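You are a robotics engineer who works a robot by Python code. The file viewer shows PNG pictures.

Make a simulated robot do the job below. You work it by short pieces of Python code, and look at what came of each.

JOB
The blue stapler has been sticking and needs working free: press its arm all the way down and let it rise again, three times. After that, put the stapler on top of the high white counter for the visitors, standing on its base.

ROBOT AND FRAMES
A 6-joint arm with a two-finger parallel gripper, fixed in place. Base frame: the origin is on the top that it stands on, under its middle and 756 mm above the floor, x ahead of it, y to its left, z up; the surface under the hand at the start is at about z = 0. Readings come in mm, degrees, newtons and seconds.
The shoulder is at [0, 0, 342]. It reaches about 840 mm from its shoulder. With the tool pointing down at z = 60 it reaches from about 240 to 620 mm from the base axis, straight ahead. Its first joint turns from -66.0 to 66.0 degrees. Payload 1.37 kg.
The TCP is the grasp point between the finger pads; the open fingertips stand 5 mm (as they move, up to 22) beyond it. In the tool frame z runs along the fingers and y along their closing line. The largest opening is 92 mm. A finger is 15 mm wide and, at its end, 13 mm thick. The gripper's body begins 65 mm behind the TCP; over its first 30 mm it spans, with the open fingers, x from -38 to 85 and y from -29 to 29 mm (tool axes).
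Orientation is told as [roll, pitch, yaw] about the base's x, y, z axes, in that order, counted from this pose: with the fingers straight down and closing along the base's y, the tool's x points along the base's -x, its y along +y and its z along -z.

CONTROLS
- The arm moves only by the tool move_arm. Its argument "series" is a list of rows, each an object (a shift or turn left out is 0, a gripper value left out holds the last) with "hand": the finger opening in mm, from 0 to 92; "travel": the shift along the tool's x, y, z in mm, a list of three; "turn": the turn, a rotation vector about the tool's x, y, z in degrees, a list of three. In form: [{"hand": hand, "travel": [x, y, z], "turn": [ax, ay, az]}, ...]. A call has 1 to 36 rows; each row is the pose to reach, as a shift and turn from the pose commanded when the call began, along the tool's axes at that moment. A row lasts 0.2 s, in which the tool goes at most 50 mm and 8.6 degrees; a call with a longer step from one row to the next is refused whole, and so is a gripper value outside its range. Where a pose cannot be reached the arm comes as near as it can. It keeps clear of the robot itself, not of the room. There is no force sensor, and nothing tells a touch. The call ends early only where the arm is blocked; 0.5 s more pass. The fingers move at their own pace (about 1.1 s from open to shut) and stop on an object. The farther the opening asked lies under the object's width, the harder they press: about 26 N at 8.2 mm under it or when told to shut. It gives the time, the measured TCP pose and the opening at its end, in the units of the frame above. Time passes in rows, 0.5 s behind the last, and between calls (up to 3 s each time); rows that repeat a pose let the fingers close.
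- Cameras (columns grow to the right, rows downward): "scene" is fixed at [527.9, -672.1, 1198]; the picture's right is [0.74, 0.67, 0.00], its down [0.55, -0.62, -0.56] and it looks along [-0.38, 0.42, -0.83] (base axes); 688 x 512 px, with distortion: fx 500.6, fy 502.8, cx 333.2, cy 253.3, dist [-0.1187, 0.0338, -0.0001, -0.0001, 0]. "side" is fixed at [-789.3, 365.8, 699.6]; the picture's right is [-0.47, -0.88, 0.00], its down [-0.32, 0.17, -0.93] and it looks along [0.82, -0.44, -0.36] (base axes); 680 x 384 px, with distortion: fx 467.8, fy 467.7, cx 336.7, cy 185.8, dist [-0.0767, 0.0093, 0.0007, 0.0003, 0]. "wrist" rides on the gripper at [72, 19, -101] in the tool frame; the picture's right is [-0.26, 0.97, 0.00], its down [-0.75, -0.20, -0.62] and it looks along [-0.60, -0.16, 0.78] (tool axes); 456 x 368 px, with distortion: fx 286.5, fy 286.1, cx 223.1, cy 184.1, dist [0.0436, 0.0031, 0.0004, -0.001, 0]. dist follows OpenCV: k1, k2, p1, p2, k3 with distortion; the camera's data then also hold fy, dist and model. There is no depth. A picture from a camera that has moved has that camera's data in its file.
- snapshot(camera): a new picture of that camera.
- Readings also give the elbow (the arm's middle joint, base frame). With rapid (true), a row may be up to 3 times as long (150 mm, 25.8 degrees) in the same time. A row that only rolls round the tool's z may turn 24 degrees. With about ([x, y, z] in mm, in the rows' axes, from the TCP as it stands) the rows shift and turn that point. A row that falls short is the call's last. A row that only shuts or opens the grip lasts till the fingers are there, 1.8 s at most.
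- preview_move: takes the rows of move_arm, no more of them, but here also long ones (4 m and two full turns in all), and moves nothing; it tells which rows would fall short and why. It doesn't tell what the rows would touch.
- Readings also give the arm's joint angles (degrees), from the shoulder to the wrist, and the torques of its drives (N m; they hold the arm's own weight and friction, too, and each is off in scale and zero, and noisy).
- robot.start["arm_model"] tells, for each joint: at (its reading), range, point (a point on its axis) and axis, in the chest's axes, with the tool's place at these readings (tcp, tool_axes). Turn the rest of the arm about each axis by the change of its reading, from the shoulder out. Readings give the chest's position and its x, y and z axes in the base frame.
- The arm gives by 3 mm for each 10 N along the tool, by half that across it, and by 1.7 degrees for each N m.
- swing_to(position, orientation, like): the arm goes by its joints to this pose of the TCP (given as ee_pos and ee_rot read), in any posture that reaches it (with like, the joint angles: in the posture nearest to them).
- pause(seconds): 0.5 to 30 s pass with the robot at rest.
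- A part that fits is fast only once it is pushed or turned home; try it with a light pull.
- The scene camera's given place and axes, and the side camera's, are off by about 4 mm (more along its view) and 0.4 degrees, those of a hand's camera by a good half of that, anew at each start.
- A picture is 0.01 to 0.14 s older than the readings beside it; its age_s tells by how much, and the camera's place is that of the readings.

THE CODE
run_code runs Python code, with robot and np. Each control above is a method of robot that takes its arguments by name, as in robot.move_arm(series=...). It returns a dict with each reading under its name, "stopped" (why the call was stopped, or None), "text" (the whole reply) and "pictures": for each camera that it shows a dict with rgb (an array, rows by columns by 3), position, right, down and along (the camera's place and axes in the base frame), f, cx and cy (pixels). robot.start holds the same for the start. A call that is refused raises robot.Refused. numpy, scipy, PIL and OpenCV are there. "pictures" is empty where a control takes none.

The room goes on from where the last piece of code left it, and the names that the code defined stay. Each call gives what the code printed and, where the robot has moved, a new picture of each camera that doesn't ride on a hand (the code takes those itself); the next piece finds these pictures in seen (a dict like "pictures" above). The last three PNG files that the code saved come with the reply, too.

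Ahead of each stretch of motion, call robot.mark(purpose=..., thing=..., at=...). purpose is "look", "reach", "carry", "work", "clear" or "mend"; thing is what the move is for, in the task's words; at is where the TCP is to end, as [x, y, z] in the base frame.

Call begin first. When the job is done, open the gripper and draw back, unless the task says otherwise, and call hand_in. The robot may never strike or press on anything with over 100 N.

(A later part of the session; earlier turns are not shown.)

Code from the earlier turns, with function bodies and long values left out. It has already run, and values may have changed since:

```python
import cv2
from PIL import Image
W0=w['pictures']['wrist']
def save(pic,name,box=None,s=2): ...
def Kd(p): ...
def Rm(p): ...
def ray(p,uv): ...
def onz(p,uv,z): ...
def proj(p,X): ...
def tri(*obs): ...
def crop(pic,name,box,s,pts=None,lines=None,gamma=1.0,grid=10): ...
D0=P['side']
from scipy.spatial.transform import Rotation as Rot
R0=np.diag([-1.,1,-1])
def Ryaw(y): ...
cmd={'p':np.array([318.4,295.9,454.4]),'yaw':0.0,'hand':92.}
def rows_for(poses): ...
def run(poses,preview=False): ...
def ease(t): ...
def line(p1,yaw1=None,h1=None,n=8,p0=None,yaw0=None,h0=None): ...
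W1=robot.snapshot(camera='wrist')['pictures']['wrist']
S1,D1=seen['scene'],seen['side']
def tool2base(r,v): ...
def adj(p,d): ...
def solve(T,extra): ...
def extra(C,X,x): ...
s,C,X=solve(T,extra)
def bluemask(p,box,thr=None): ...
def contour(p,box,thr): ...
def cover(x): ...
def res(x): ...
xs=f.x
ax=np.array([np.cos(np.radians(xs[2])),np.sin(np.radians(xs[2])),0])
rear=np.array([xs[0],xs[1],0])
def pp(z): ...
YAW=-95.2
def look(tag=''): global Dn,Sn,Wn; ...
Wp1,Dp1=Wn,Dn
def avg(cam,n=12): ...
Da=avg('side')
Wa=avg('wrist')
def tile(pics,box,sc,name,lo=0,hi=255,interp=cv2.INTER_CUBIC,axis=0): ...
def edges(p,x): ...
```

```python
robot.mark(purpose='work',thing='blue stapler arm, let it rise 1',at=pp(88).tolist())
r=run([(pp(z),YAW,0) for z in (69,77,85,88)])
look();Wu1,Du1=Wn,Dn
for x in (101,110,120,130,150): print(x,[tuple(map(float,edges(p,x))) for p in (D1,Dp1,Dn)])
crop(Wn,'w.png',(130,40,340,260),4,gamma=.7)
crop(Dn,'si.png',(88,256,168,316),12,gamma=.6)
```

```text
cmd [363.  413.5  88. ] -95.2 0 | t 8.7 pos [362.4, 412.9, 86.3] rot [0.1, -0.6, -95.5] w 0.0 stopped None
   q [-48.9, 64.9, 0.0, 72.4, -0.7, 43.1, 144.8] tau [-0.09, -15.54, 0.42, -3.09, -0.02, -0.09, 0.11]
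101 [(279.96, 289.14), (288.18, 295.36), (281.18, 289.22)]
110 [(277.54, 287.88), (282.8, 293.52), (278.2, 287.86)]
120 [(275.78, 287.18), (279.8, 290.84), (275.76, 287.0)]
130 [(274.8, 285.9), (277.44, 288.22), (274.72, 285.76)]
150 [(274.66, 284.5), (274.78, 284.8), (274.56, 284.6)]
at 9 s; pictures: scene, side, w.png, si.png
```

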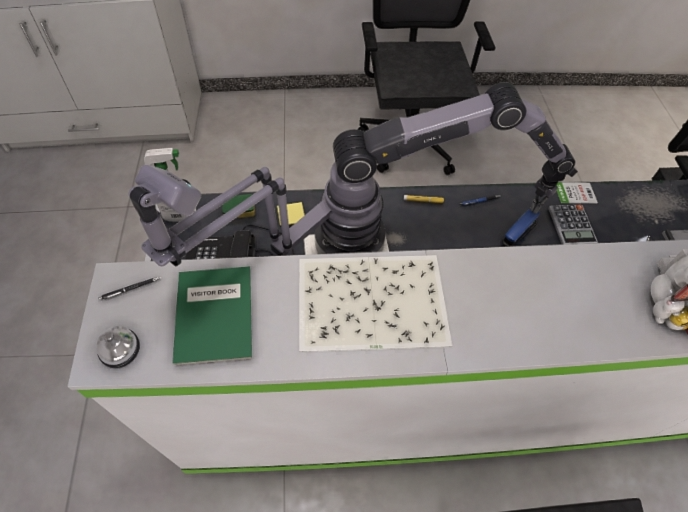

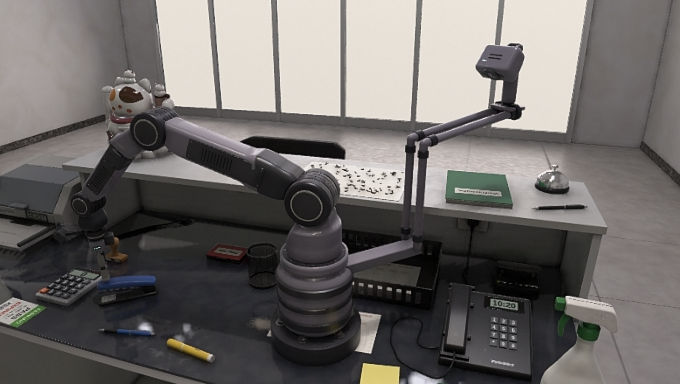

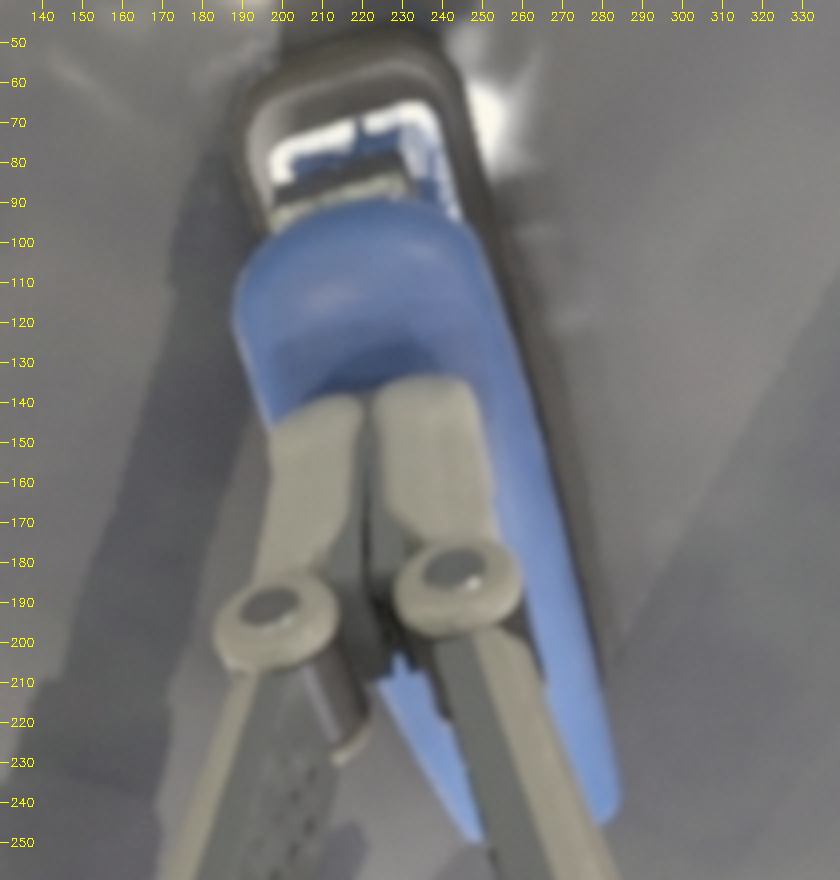

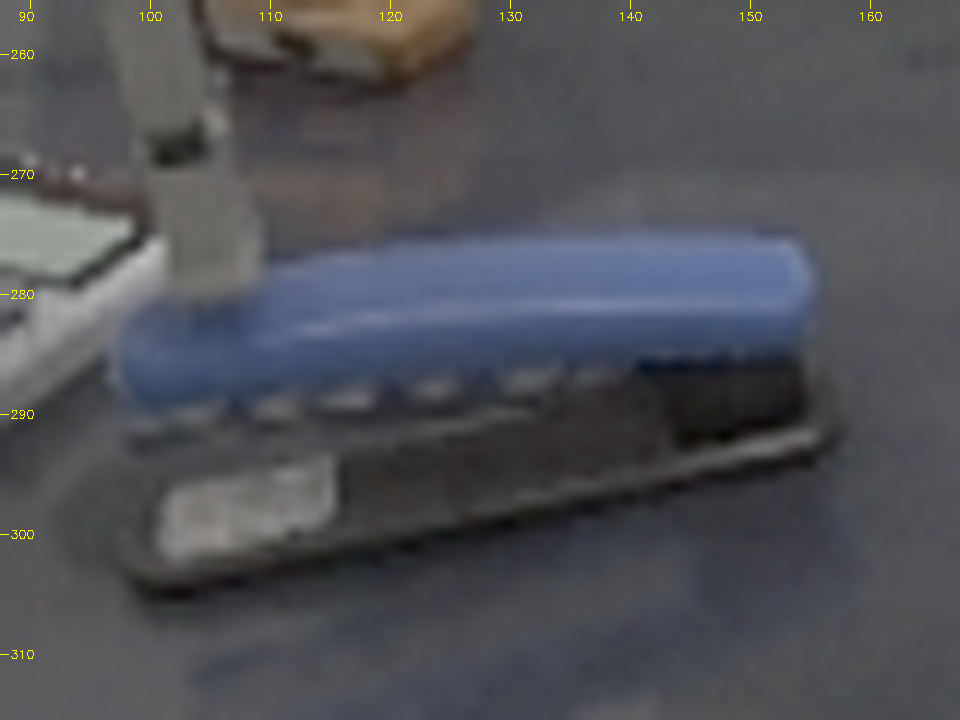

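```python
print(tri((C['W1'],(206.5,67.3)),(Wu1,(198,86.3)),(C['D'],(99,293.2))),tri((C['W1'],(232.5,59.5)),(Wu1,(230.5,76.5))))
cmd['p']=np.array([362.7,413.2,86.4])
def pp(z):
    k=np.clip((81-z)/17,0,1);fw=3.0*(1-(1-k)**1.6)
    return np.array([363.0,414,z])+ax*fw
robot.mark(purpose='work',thing='blue stapler arm, press 2',at=pp(50).tolist())
r=run([(pp(z),YAW,0) for z in (83,77,70,63,57,52.5,50)])
look();Wp3,Dp3=Wn,Dn
for x in (101,110,120,130,150): print(x,[tuple(map(float,edges(p,x))) for p in (D1,Dp1,Dn)])
crop(Wn,'w.png',(130,40,340,260),4,gamma=.7)
crop(Dn,'si.png',(88,256,168,316),12,gamma=.6)
```

```text
(array([355. , 436.6,  32.8]), [array([0.9, 0.8]), array([-0.7, -0.3]), array([-0.2,  0.1])]) (array([373.5, 436.9,  37.7]), [array([0.9, 0. ]), array([-1.1, -0. ])])
cmd [363.2 417.   50. ] -95.2 0 | t 10.3 pos [363.7, 417.8, 64.5] rot [0.3, -0.7, -95.5] w 0.0 stopped None
   q [-49.2, 68.3, 0.0, 69.6, -0.9, 42.5, 145.3] tau [0.78, 1.26, 0.29, 0.81, -0.29, -1.42, 0.14]
101 [(279.96, 289.14), (288.18, 295.36), (288.1, 295.32)]
110 [(277.54, 287.88), (282.8, 293.52), (282.68, 293.32)]
120 [(275.78, 287.18), (279.8, 290.84), (279.88, 290.8)]
130 [(274.8, 285.9), (277.44, 288.22), (277.38, 288.3)]
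150 [(274.66, 284.5), (274.78, 284.8), (274.76, 284.76)]
at 10 s; pictures: scene, side, w.png, si.png
```

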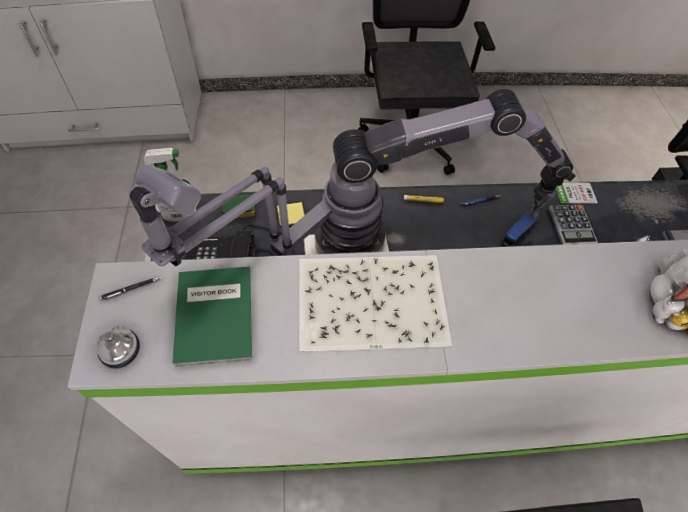

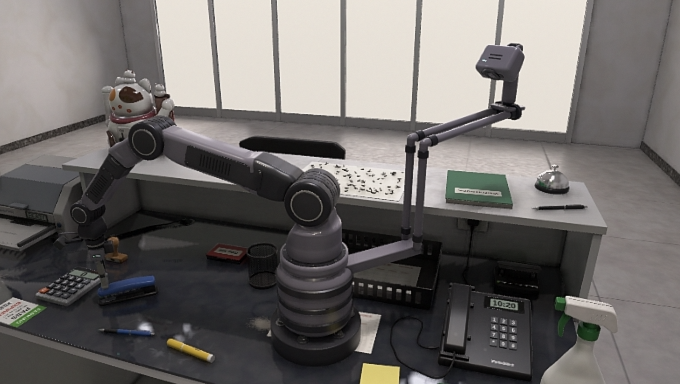

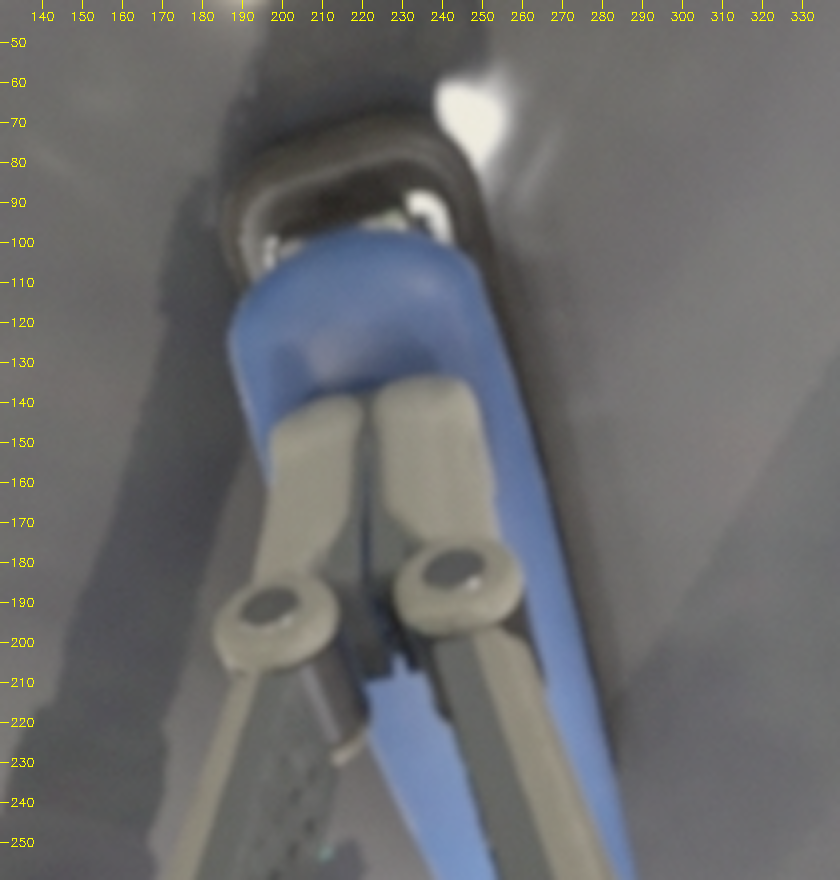

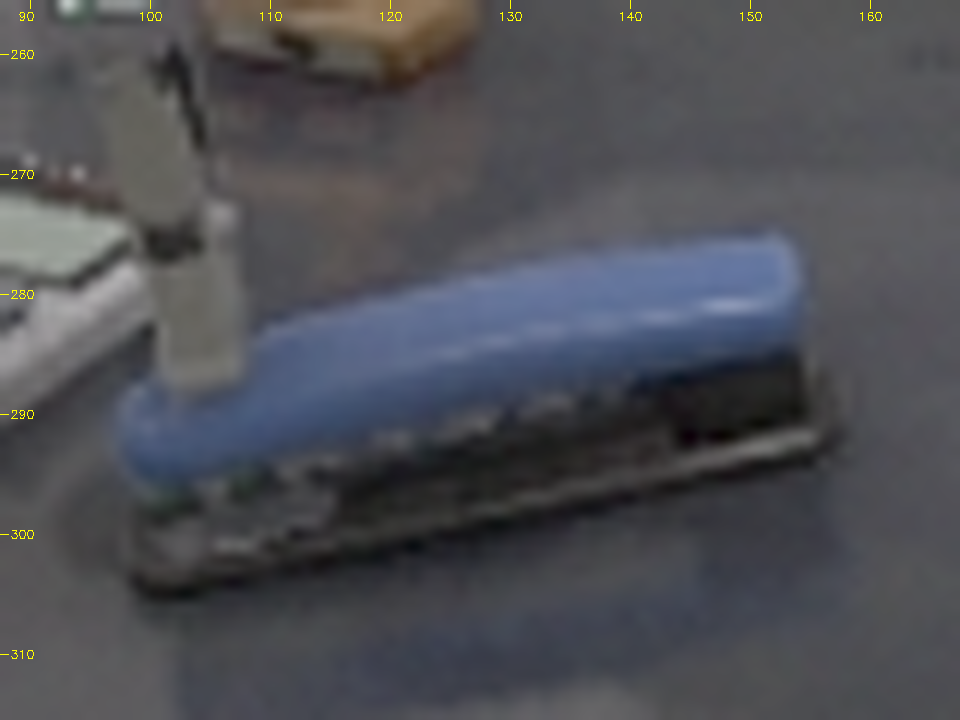

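```python
robot.mark(purpose='work',thing='blue stapler arm, let it rise 2',at=pp(87).tolist())
r=run([(pp(z),YAW,0) for z in (55,65,76,84,87)])
look()
up=[edges(Dn,x)[1]-edges(D1,x)[1] for x in (101,110,120)];print('vs rest',np.round(up,2))
if max(up)<0.4:
    robot.mark(purpose='work',thing='blue stapler arm, press 3',at=pp(50).tolist())
    r=run([(pp(z),YAW,0) for z in (83,77,70,63,57,52.5,50)])
    look()
    print('vs stop',np.round([edges(Dn,x)[1]-edges(Dp1,x)[1] for x in (101,110,120)],2))
crop(Dn,'si.png',(88,256,168,316),12,gamma=.6)
```

```text
cmd [363. 414.  87.] -95.2 0 | t 11.8 pos [362.3, 413.1, 85.0] rot [0.0, -0.6, -95.4] w 0.0 stopped None
   q [-48.9, 64.9, 0.0, 72.2, -0.7, 43.3, 144.9] tau [0.21, -15.9, 0.42, -2.8, -0.06, -0.17, 0.08]
vs rest [ 0.16 -0.02 -0.06]
cmd [363.2 417.   50. ] -95.2 0 | t 13.3 pos [365.7, 418.4, 63.1] rot [0.1, -0.8, -95.5] w 0.0 stopped None
   q [-49.1, 68.4, 0.0, 69.4, -0.9, 42.8, 145.3] tau [0.78, 0.59, 0.32, -0.27, -0.34, -2.01, 0.15]
vs stop [-0.16 -0.22  0.08]
at 13 s; pictures: scene, side, si.png
```

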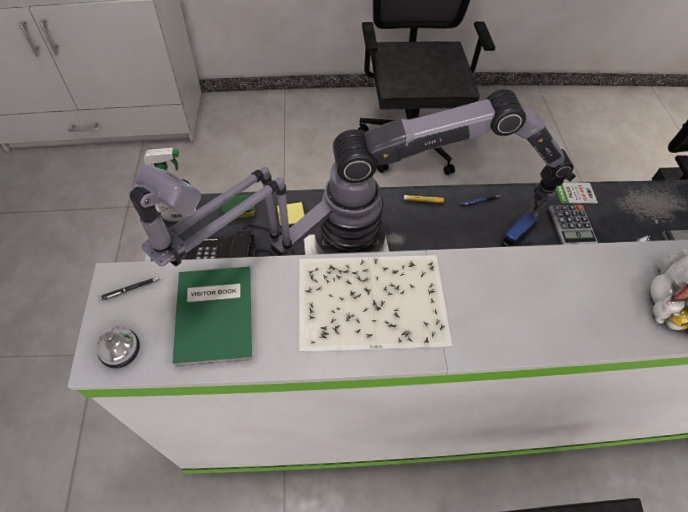

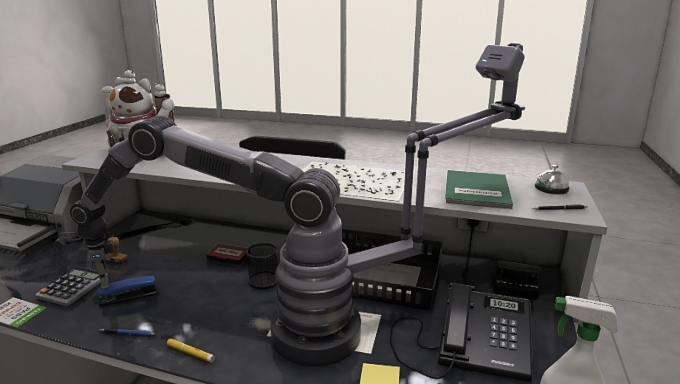

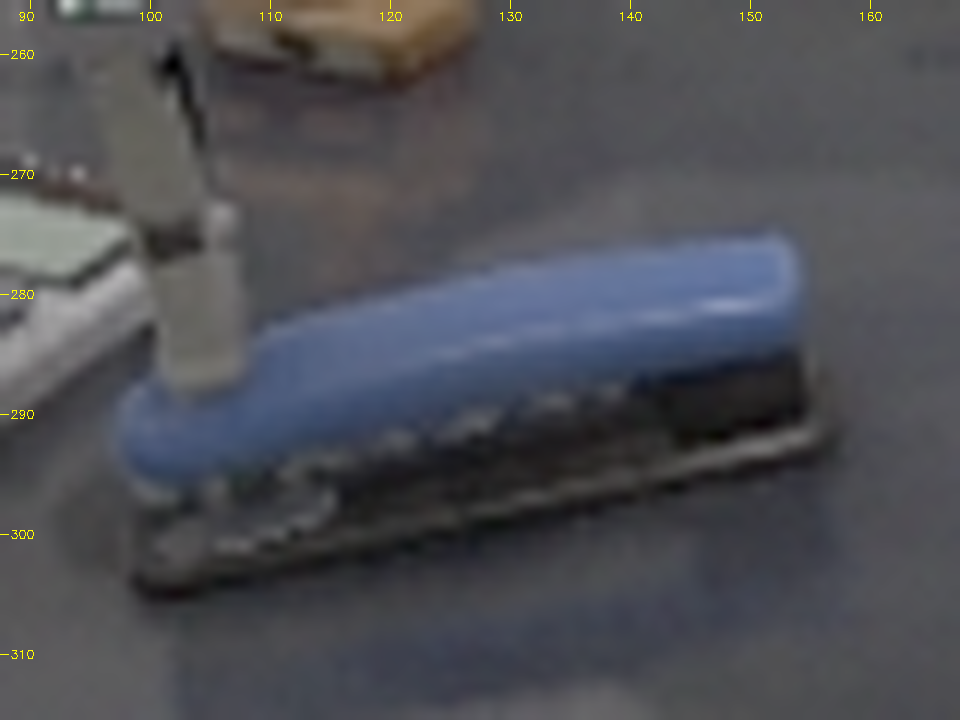

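```python
r3=r
Wc=C['W0'];st=robot.start
Rt=Rot.from_euler('xyz',st['ee_rot'],degrees=True).as_matrix()@R0
def on_tool_y(u,y):
    o,v=ray(Wc,u);o=Rt.T@(o-np.array(st['ee_pos']));v=Rt.T@v
    return (o+v*(y-o[1])/v[1]).round(1)
print([on_tool_y(u,-46) for u in [(123,180),(138,202),(113,261),(89,240)]])
print([on_tool_y(u,46) for u in [(331,133),(332,163),(364,213),(367,187)]])
crop(W0,'w.png',(40,165,180,340),6,gamma=.6)
print(onz(C['W0'],(366,12),12).round(0),onz(C['W0'],(305,92),14).round(0))
# where the stapler stands now
print([onz(Wn,u,3).round(1) for u in [(215,74)]])
crop(Wn,'w2.png',(130,40,340,260),4,gamma=.7,lines=[[rear+ax*t+[0,0,8] for t in (100,150)]])
```

```text
[array([  9.9, -46. ,   0.8]), array([ -4.8, -46. ,   1.7]), array([ -2.5, -46. , -34. ]), array([ 12.7, -46. , -36.2])]
[array([ 7.5, 46. ,  4.3]), array([-8.2, 46. ,  4.7]), array([ -3.4,  46. , -31.8]), array([  9.4,  46. , -33.2])]
[380. 516.  12.] [485. 410.  14.]
[array([366. , 442.5,   3. ])]
at 13 s; pictures: w.png, w2.png
```

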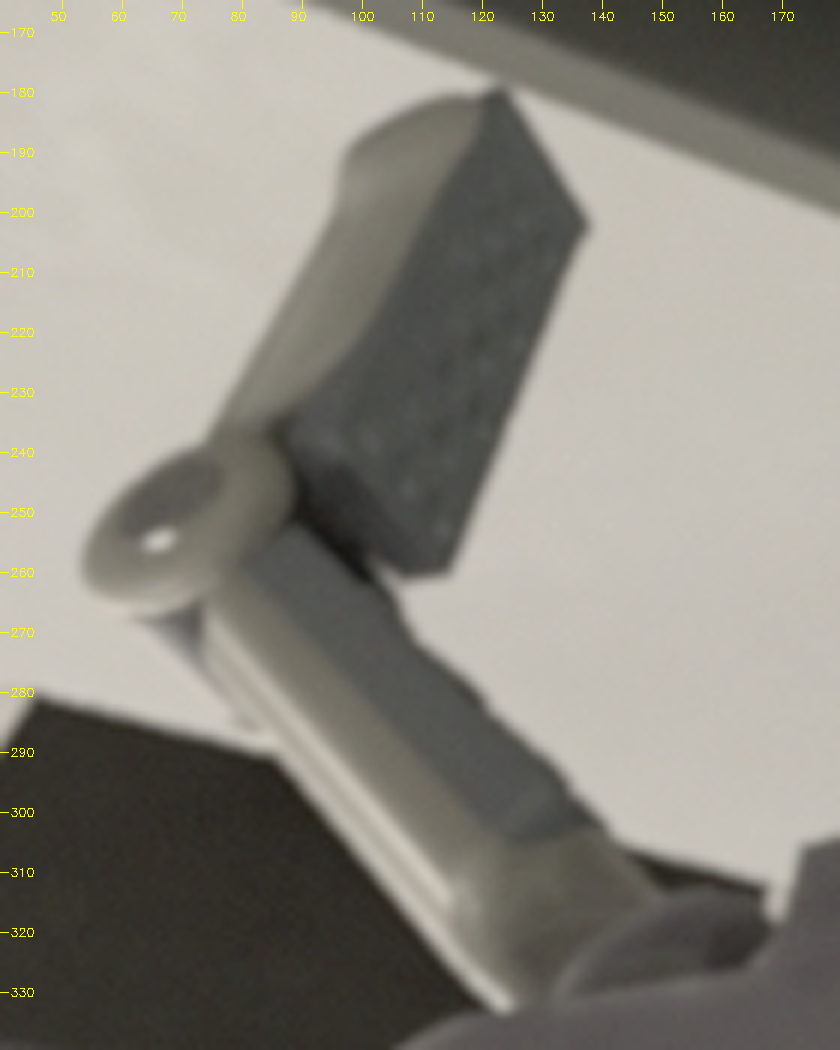

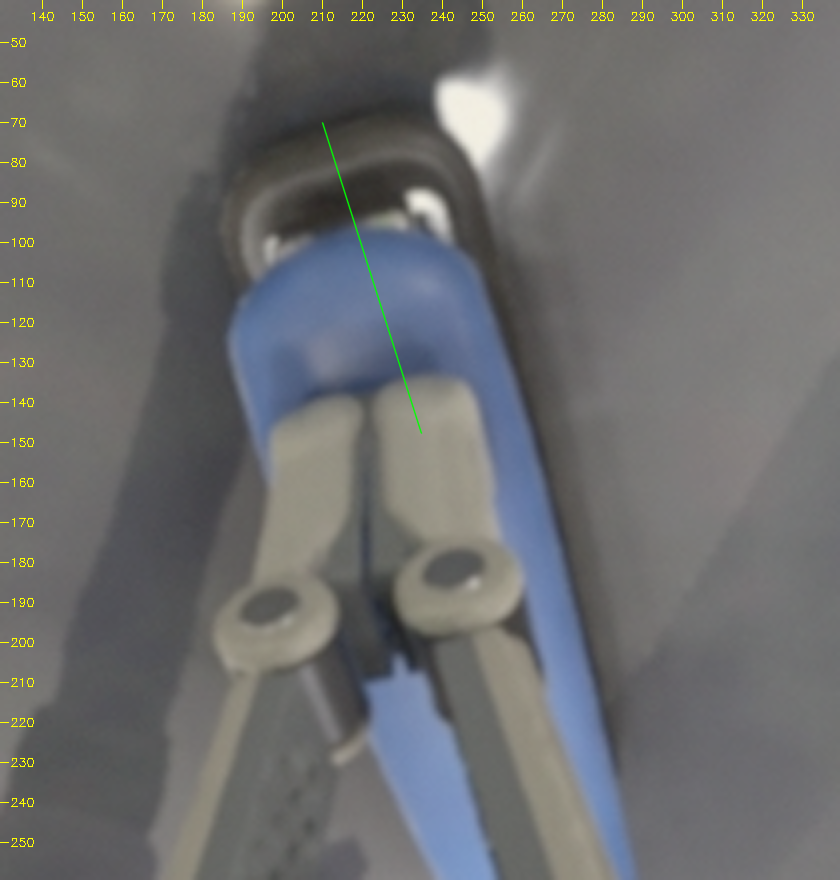

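```python
cmd['R']=Rot.from_euler('xyz',[0.05,-0.6,-95.45],degrees=True).as_matrix()@R0
cmd['p']=cmd['p']+np.array([-0.3,-0.5,-1.0])
def rows_for(poses):
    Rc=cmd['R'];rows=[]
    for p,y,h in poses:
        rv=Rot.from_matrix(Rc.T@Ryaw(y)).as_rotvec(degrees=True)
        rows.append({'hand':float(h),'travel':[float(a) for a in Rc.T@(np.array(p,float)-cmd['p'])],'turn':[float(a) for a in rv]})
    return rows
_run=run
def run(poses,preview=False):
    r=_run(poses,preview)
    if not preview:
        cmd['R']=Ryaw(poses[-1][1])
        if r['stopped']:
            cmd['p']=np.array(r['ee_pos']);cmd['yaw']=r['ee_rot'][2];cmd['R']=Rot.from_euler('xyz',r['ee_rot'],degrees=True).as_matrix()@R0
    return r
robot.mark(purpose='work',thing='blue stapler arm, let it rise 3',at=pp(90).tolist())
r=run([(pp(z),YAW,0) for z in (55,65,77,86,90)])
look()
up=[edges(Dn,x)[1]-edges(D1,x)[1] for x in (101,110,120)];print('vs rest',np.round(up,2))
Wu3=Wn
crop(Wn,'w.png',(130,30,340,280),4,gamma=.7,lines=[cover(xs).reshape(50,32,3)[:,j] for j in (0,8,16)])
print('left',[onz(Wn,u,50).round(1).tolist() for u in [(187.5,117)]])
```

```text
cmd [363. 414.  90.] -95.2 0 | t 14.8 pos [364.1, 413.0, 91.2] rot [0.1, -0.3, -94.9] w 0.0 stopped None
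   q [-48.8, 64.3, 0.0, 72.6, -0.3, 43.1, 144.0] tau [-0.27, -15.42, 0.33, -3.03, -0.05, -0.2, 0.17]
vs rest [-0.02 -0.06 -0.18]
left [[346.4, 429.5, 50.0]]
at 15 s; pictures: scene, side, w.png
```

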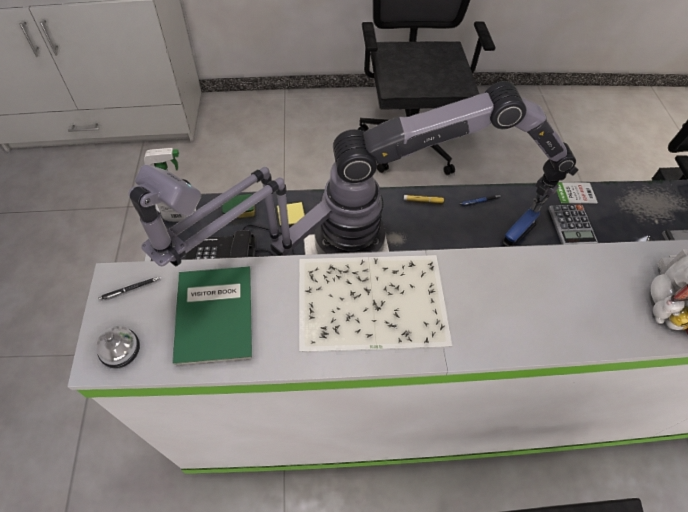

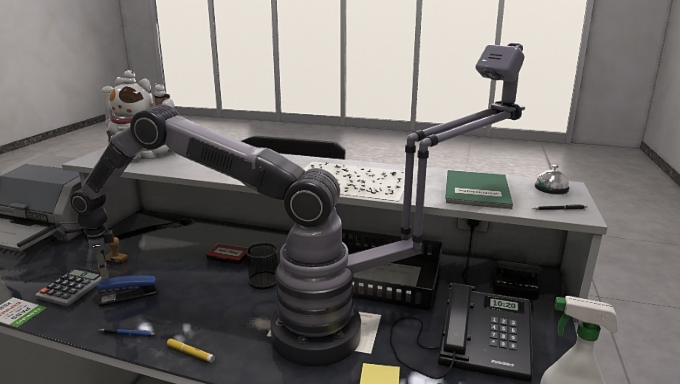

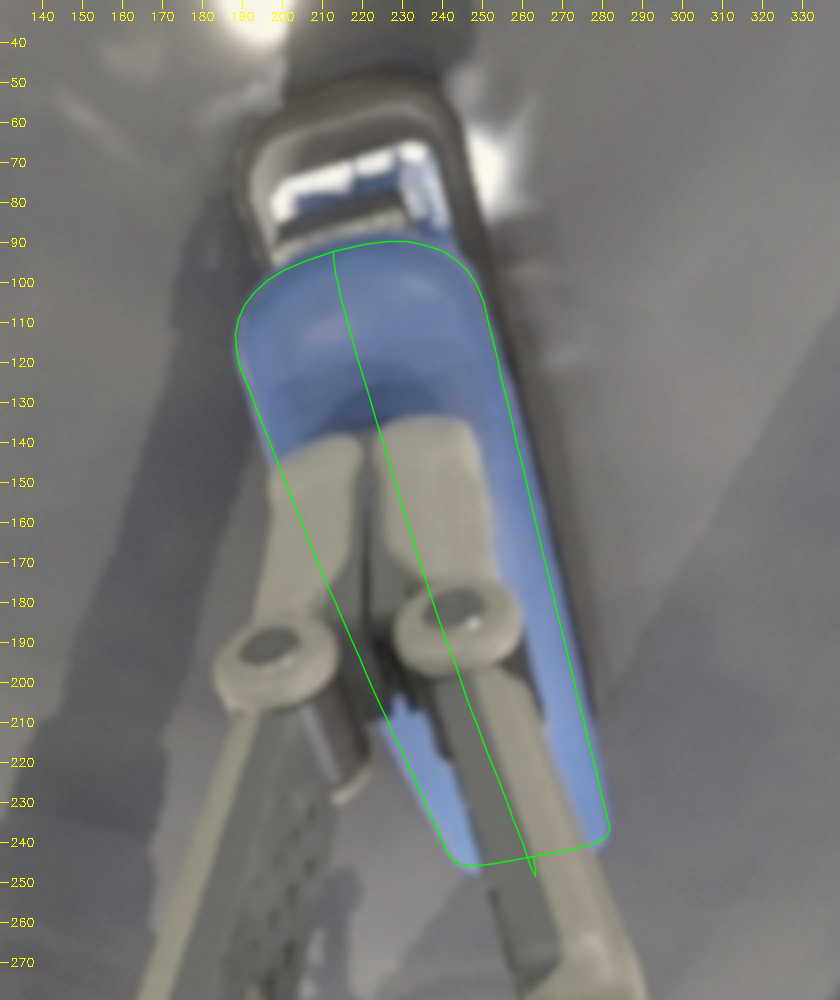

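```python
G=rear+ax*68+np.array([0,0,45.]);print(G)
YAW=-94.6
robot.mark(purpose='reach',thing='blue stapler',at=G.tolist())
p0=cmd['p'].copy()
fr=[.08,.27,.52,.76,.92,1,1,1,1,1];zz=[91,92,92,91,88,81,68,56,48,45]
path=[(np.r_[(p0+(G-p0)*a)[:2],z],YAW,64) for a,z in zip(fr,zz)]
r=run(path)
look()
crop(Wn,'w.png',(0,0,456,368),2,gamma=.7,grid=20)
crop(Dn,'si.png',(88,246,168,316),10,gamma=.6)
```

```text
[358.95712067 365.0203301   45.        ]
cmd [359. 365.  45.] -94.6 64 | t 17.2 pos [359.8, 365.6, 46.4] rot [0.1, -0.2, -94.6] w 63.4 stopped None
   q [-45.5, 65.4, 0.0, 82.9, -0.4, 31.7, 140.3] tau [-0.08, -14.38, 0.46, -2.86, -0.03, -0.14, 0.12]
at 17 s; pictures: scene, side, w.png, si.png
```

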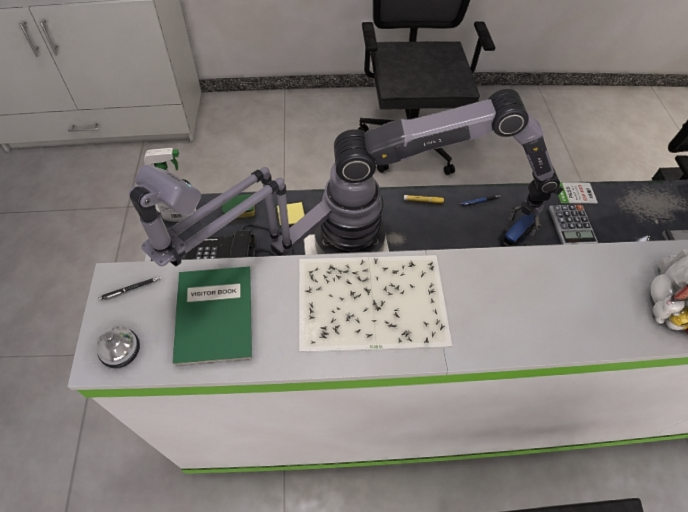

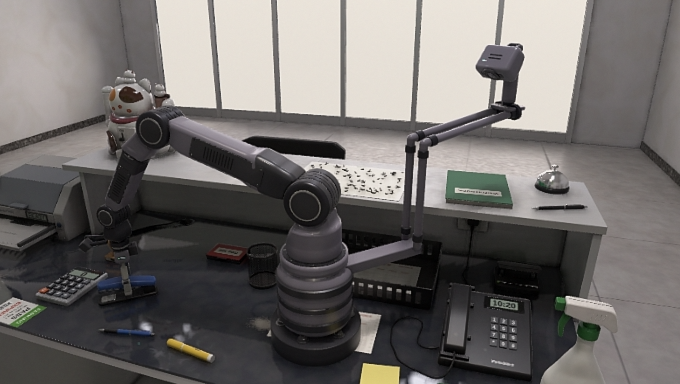

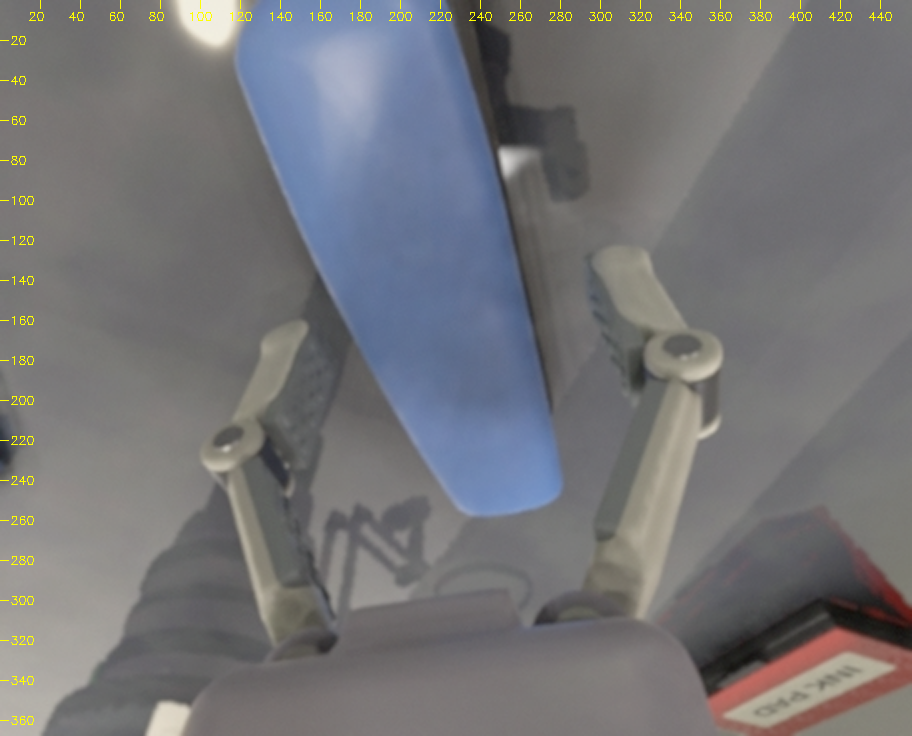

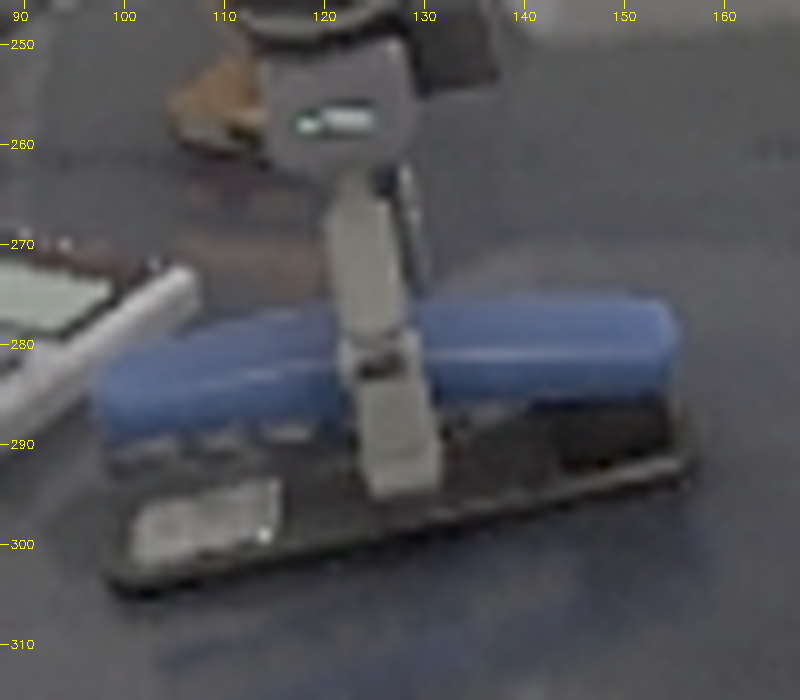

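```python
Wg=Wn
def totool(r,X):
    R=Rot.from_euler('xyz',r['ee_rot'],degrees=True).as_matrix()@R0
    return (R.T@(np.array(X)-np.array(r['ee_pos']))).round(1).tolist()
for z in (38,44,50):
    print(z,'L',[totool(r,onz(Wn,u,z)) for u in [(118,32),(141,97),(170,163),(200,209),(226,249)]])
    print(z,'R',[totool(r,onz(Wn,u,z)) for u in [(231,20),(247,80),(260,140),(272,200),(281,243)]])
print('tips',totool(r,onz(Wn,(153,161),46.4-16)),totool(r,onz(Wn,(294,128),46.4-16)))
```

```text
38 L [[62.3, -22.0, 8.1], [39.6, -24.6, 8.2], [7.2, -25.5, 8.3], [-24.6, -21.3, 8.4], [-60.3, -16.5, 8.6]]
38 R [[55.9, 16.1, 8.2], [35.2, 17.1, 8.3], [8.3, 17.1, 8.4], [-28.2, 16.5, 8.5], [-63.4, 16.1, 8.6]]
44 L [[62.9, -19.8, 2.1], [41.4, -22.2, 2.2], [10.8, -23.1, 2.3], [-19.2, -19.1, 2.4], [-53.0, -14.6, 2.6]]
44 R [[56.8, 16.2, 2.2], [37.3, 17.2, 2.3], [11.8, 17.2, 2.4], [-22.7, 16.6, 2.5], [-55.9, 16.3, 2.6]]
50 L [[63.5, -17.6, -3.9], [43.3, -19.9, -3.8], [14.5, -20.7, -3.7], [-13.9, -16.9, -3.6], [-45.7, -12.7, -3.5]]
50 R [[57.8, 16.4, -3.8], [39.4, 17.3, -3.7], [15.4, 17.3, -3.6], [-17.1, 16.7, -3.5], [-48.4, 16.4, -3.4]]
tips [5.9, -36.1, 15.9] [5.8, 33.0, 16.0]
at 17 s; pictures: none, as the robot has not moved
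```

```python
robot.mark(purpose='reach',thing='blue stapler',at=G.tolist())
r=run([(G,YAW,0)])
rg=r
look();Wg2=Wn
crop(Wn,'w.png',(0,0,456,368),2,gamma=.7,grid=20)
crop(Dn,'si.png',(88,246,168,316),10,gamma=.6)
```

```text
cmd [359. 365.  45.] -94.6 0 | t 18.1 pos [359.9, 365.7, 46.5] rot [0.1, -0.2, -94.6] w 34.7 stopped None
   q [-45.4, 65.4, 0.0, 82.9, -0.3, 31.7, 140.2] tau [-0.18, -14.61, 0.44, -2.66, -0.12, 0.01, 0.23]
at 18 s; pictures: scene, side, w.png, si.png
```

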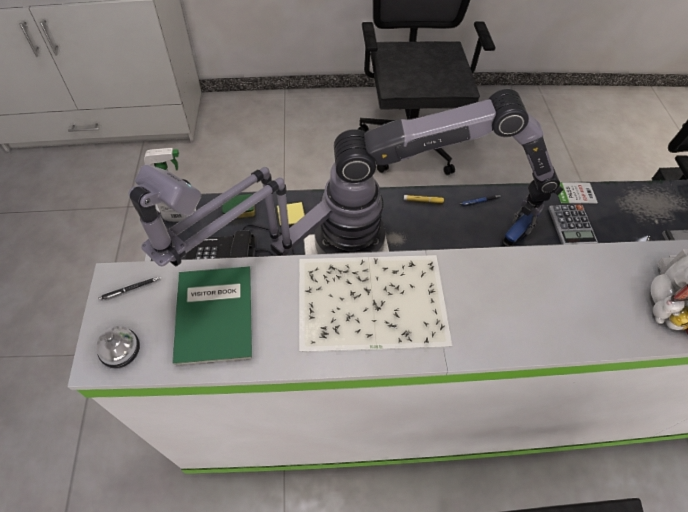

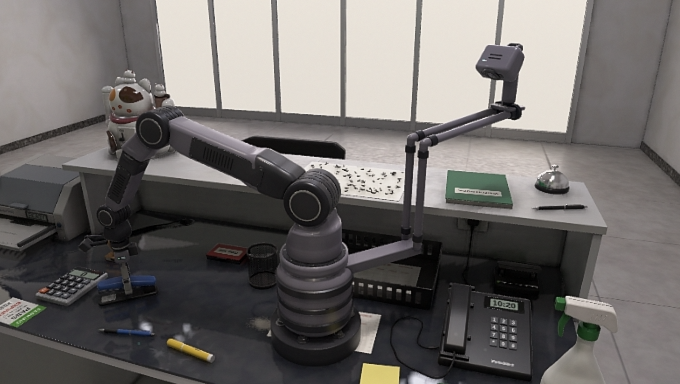

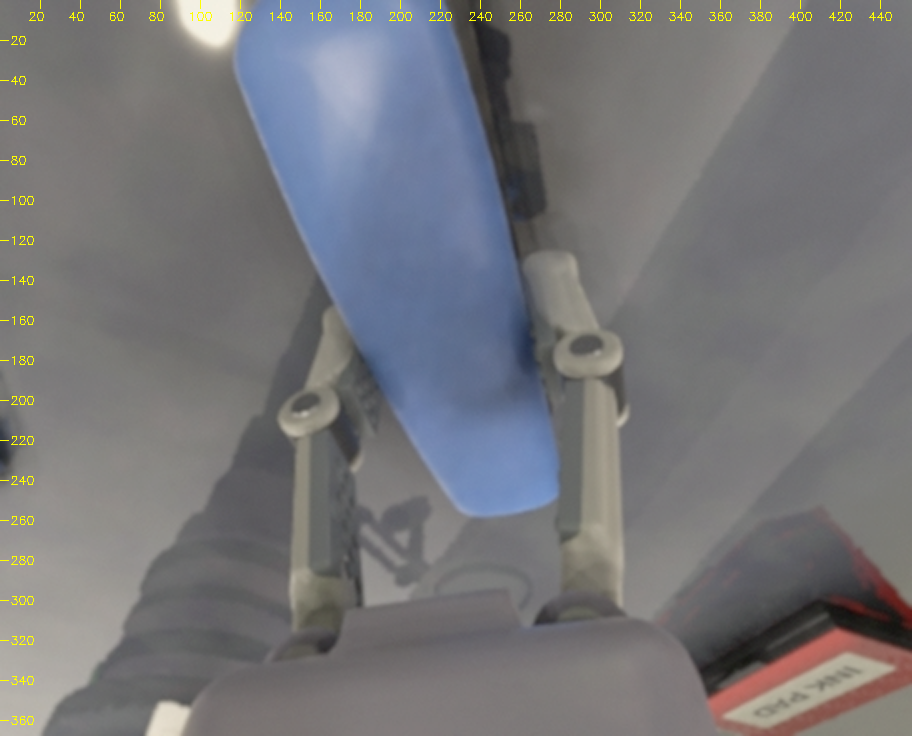

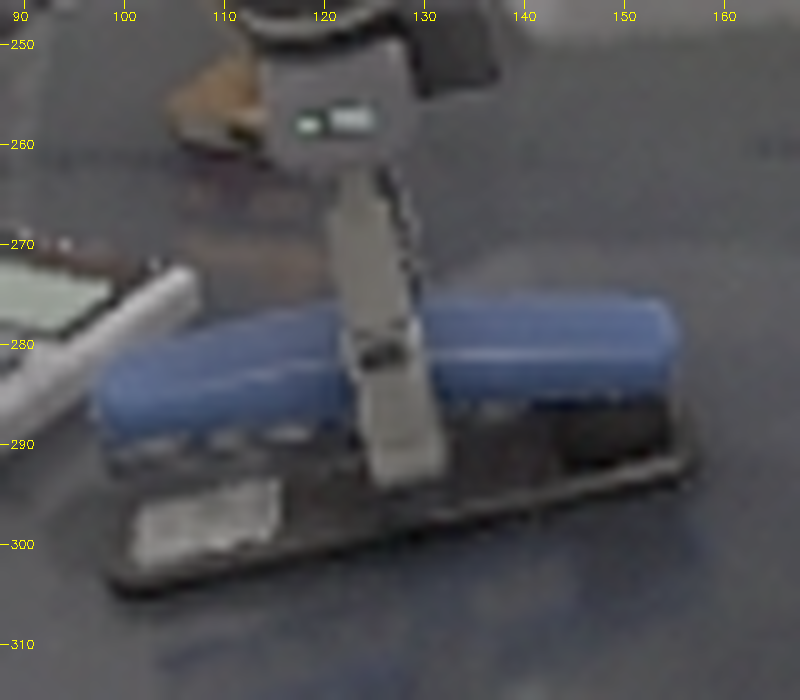

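```python
def bez(Pts,n,y0,y1,h,ye=lambda t:t):
    Pts=np.array(Pts,float);tt=np.linspace(0,1,400);from scipy.special import comb
    m=len(Pts)-1;Cv=sum(comb(m,i)*((1-tt)**(m-i)*tt**i)[:,None]*Pts[i] for i in range(m+1))
    L=np.r_[0,np.cumsum(np.linalg.norm(np.diff(Cv,axis=0),axis=1))];L/=L[-1]
    o=[]
    for i in range(1,n+1):
        e=ease(i/n);o.append((np.array([np.interp(e,L,Cv[:,k]) for k in range(3)]),y0+(y1-y0)*ye(e),h))
    return o
M=np.array([385,325,315.]);PL=np.array([539,27,257+45.])
robot.mark(purpose='carry',thing='blue stapler',at=M.tolist())
path=bez([G,G+[0,0,170],M],10,YAW,-101,0,ye=lambda t:t*t)
r=run(path)
look();Wl=Wn
crop(Wn,'w.png',(0,0,456,368),2,gamma=.7,grid=20)
u=proj(Dn,cmd['p'])[0].astype(int)
crop(Dn,'si.png',(u[0]-50,u[1]-40,u[0]+50,u[1]+40),9,gamma=.8)
```

```text
cmd [385. 325. 315.] -101.0 0 | t 20.5 pos [385.7, 325.4, 316.2] rot [0.1, 0.1, -100.6] w 34.7 stopped None
   q [-40.2, 36.9, 0.0, 80.1, 0.0, 63.1, 140.9] tau [0.09, -13.19, 0.42, -4.5, -0.05, -0.1, 0.12]
at 21 s; pictures: scene, side, w.png, si.png
```

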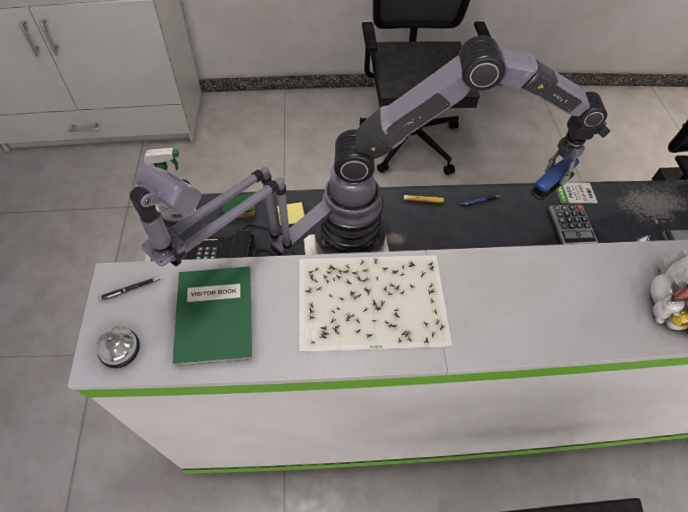

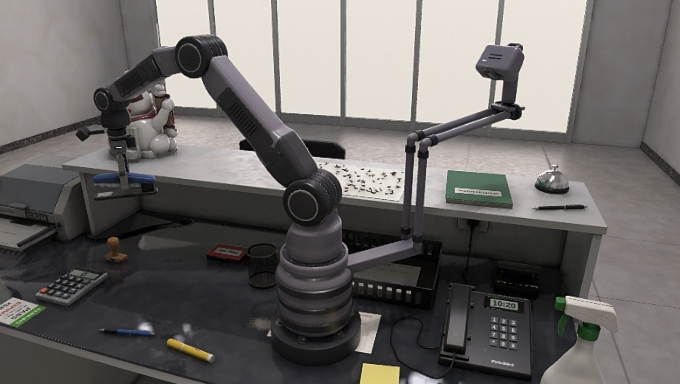

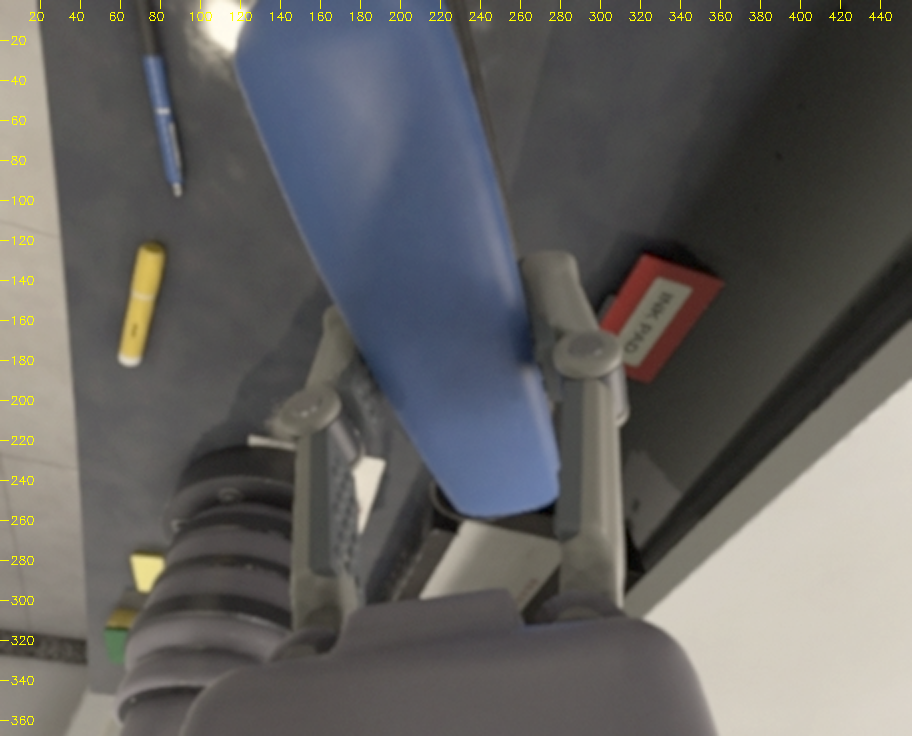

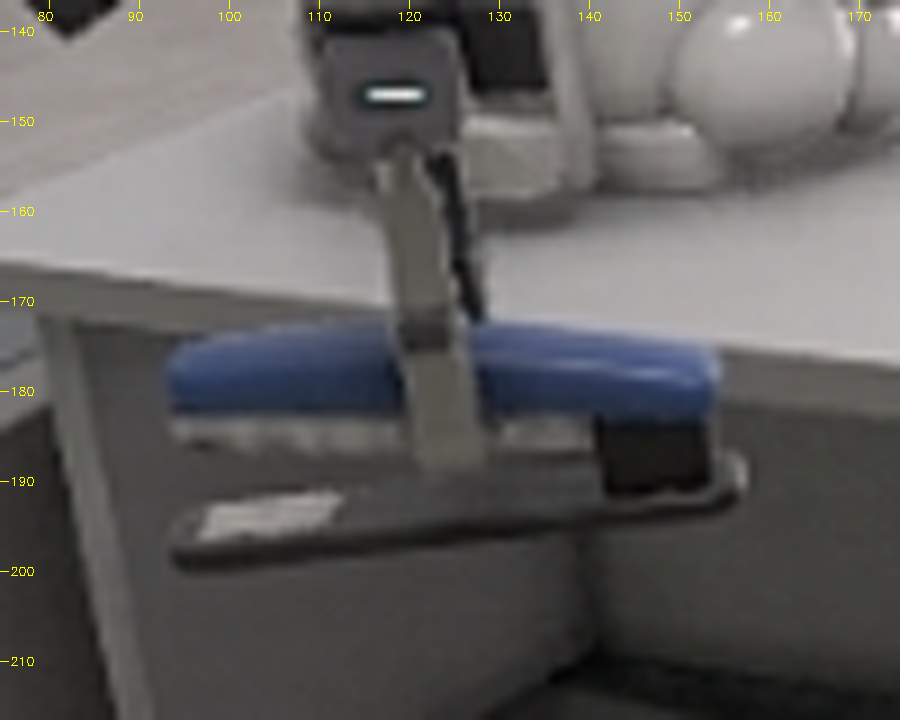

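```python
Dl=Dn
Rn=Rot.from_euler('xyz',r['ee_rot'],degrees=True).as_matrix()@R0
def onplane(p,u,ty):
    o,v=ray(p,u);o=Rn.T@(o-np.array(r['ee_pos']));v=Rn.T@v
    return (o+v*(ty-o[1])/v[1]).round(1)
for n,u,ty in [('base front bottom',(96,200),-18),('base rear bottom',(155,193.7),-18),('anvil near front',(97,196.3),-13),('mag bottom front',(95,186.4),-9.5),('mag bottom rear',(140,186.7),-9.5),('cover bottom front',(96,182.7),-15),('cover bottom rear',(150,183.3),-15)]:
    print(n,onplane(Dl,u,ty))
crop(Dl,'si.png',(88,168,162,204),16,gamma=.9,grid=5)
H=PL+[0,0,14]
path=bez([M,M+[25,-45,55],H+[-20,50,70],H+[0,0,45],H],14,-101,-135,0)
for p,y,h in path: print(p.round(0),round(y),'n',round((p[0]-p[1])*.7071),'s',round((p[0]+p[1])*.7071))
_=run(path,preview=True)
```

```text
base front bottom [ 72.  -18.   45.1]
base rear bottom [-65.4 -18.   45.3]
anvil near front [ 69.2 -13.   37.8]
mag bottom front [70.1 -9.5 13.3]
mag bottom rear [-32.   -9.5  26. ]
cover bottom front [ 65.2 -15.    2.4]
cover bottom rear [-57.  -15.   17.9]
[387. 322. 319.] -101 n 46 s 501
[393. 311. 327.] -103 n 58 s 498
[403. 293. 338.] -105 n 78 s 492
[416. 268. 347.] -108 n 105 s 484
[432. 239. 355.] -111 n 137 s 474
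[449. 206. 362.] -114 n 172 s 463
[467. 171. 366.] -118 n 209 s 451
[485. 136. 367.] -122 n 247 s 439
[502. 103. 365.] -125 n 282 s 428
[517.  72. 360.] -128 n 315 s 417
[530.  47. 351.] -131 n 341 s 408
[537.  32. 335.] -133 n 357 s 402
[539.  27. 321.] -135 n 362 s 400
[539.  27. 316.] -135 n 362 s 400
every row is in reach
at 21 s; pictures: scene, side, si.png
```

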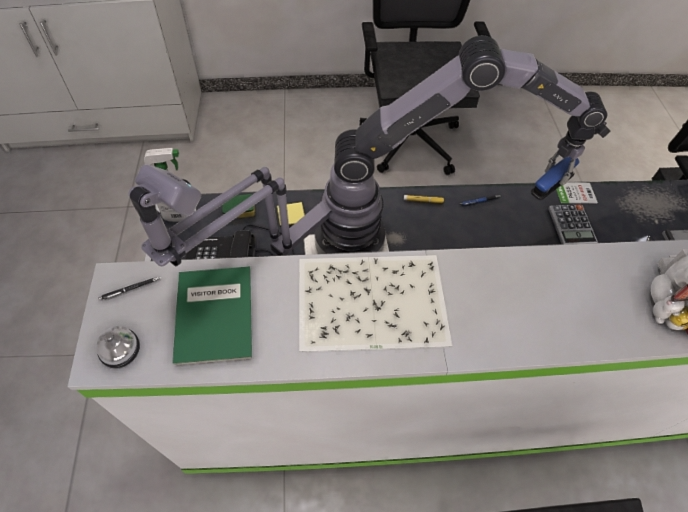

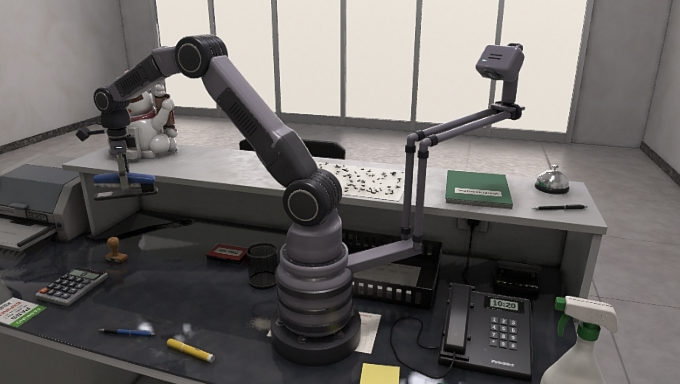

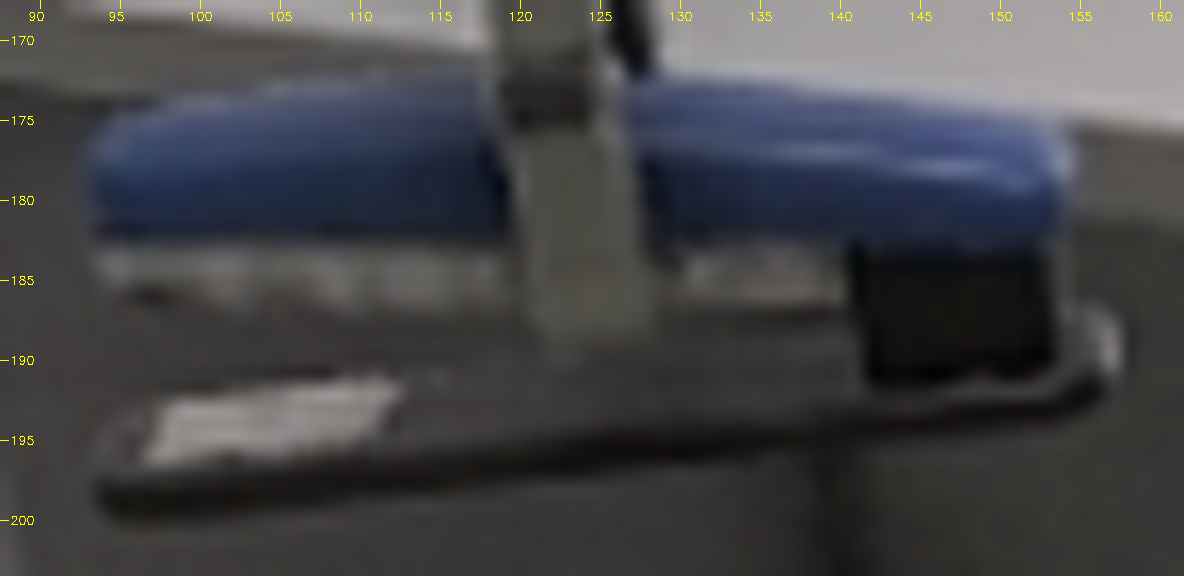

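```python
PL=np.array([539,27,300.])
robot.mark(purpose='carry',thing='blue stapler onto the white counter',at=PL.tolist())
path=bez([M,M+[25,-45,55],H+[-20,50,70],H+[0,0,45],H],14,-101,-135,0)[:-1]
path+=[(PL+[0,0,d],-135,0) for d in (12,6,2.5,0)]
r=run(path)
look()
crop(Wn,'w.png',(0,0,456,368),2,gamma=1,grid=20)
u=proj(Dn,cmd['p'])[0].astype(int)
crop(Dn,'si.png',(u[0]-50,u[1]-35,u[0]+50,u[1]+35),10,gamma=1)
u=proj(Sn,cmd['p'])[0].astype(int)
crop(Sn,'sc.png',(u[0]-70,u[1]-50,u[0]+70,u[1]+50),7,gamma=.8)
```

```text
cmd [539.  27. 300.] -135 0 | t 24.2 pos [541.1, 27.7, 301.2] rot [-0.2, 0.1, -134.6] w 34.7 stopped None
   q [-2.9, 43.9, 0.0, 69.3, 0.1, 66.8, 137.4] tau [-0.19, -13.8, 0.31, -4.3, -0.15, -0.07, 0.15]
at 24 s; pictures: scene, side, w.png, si.png, sc.png
```

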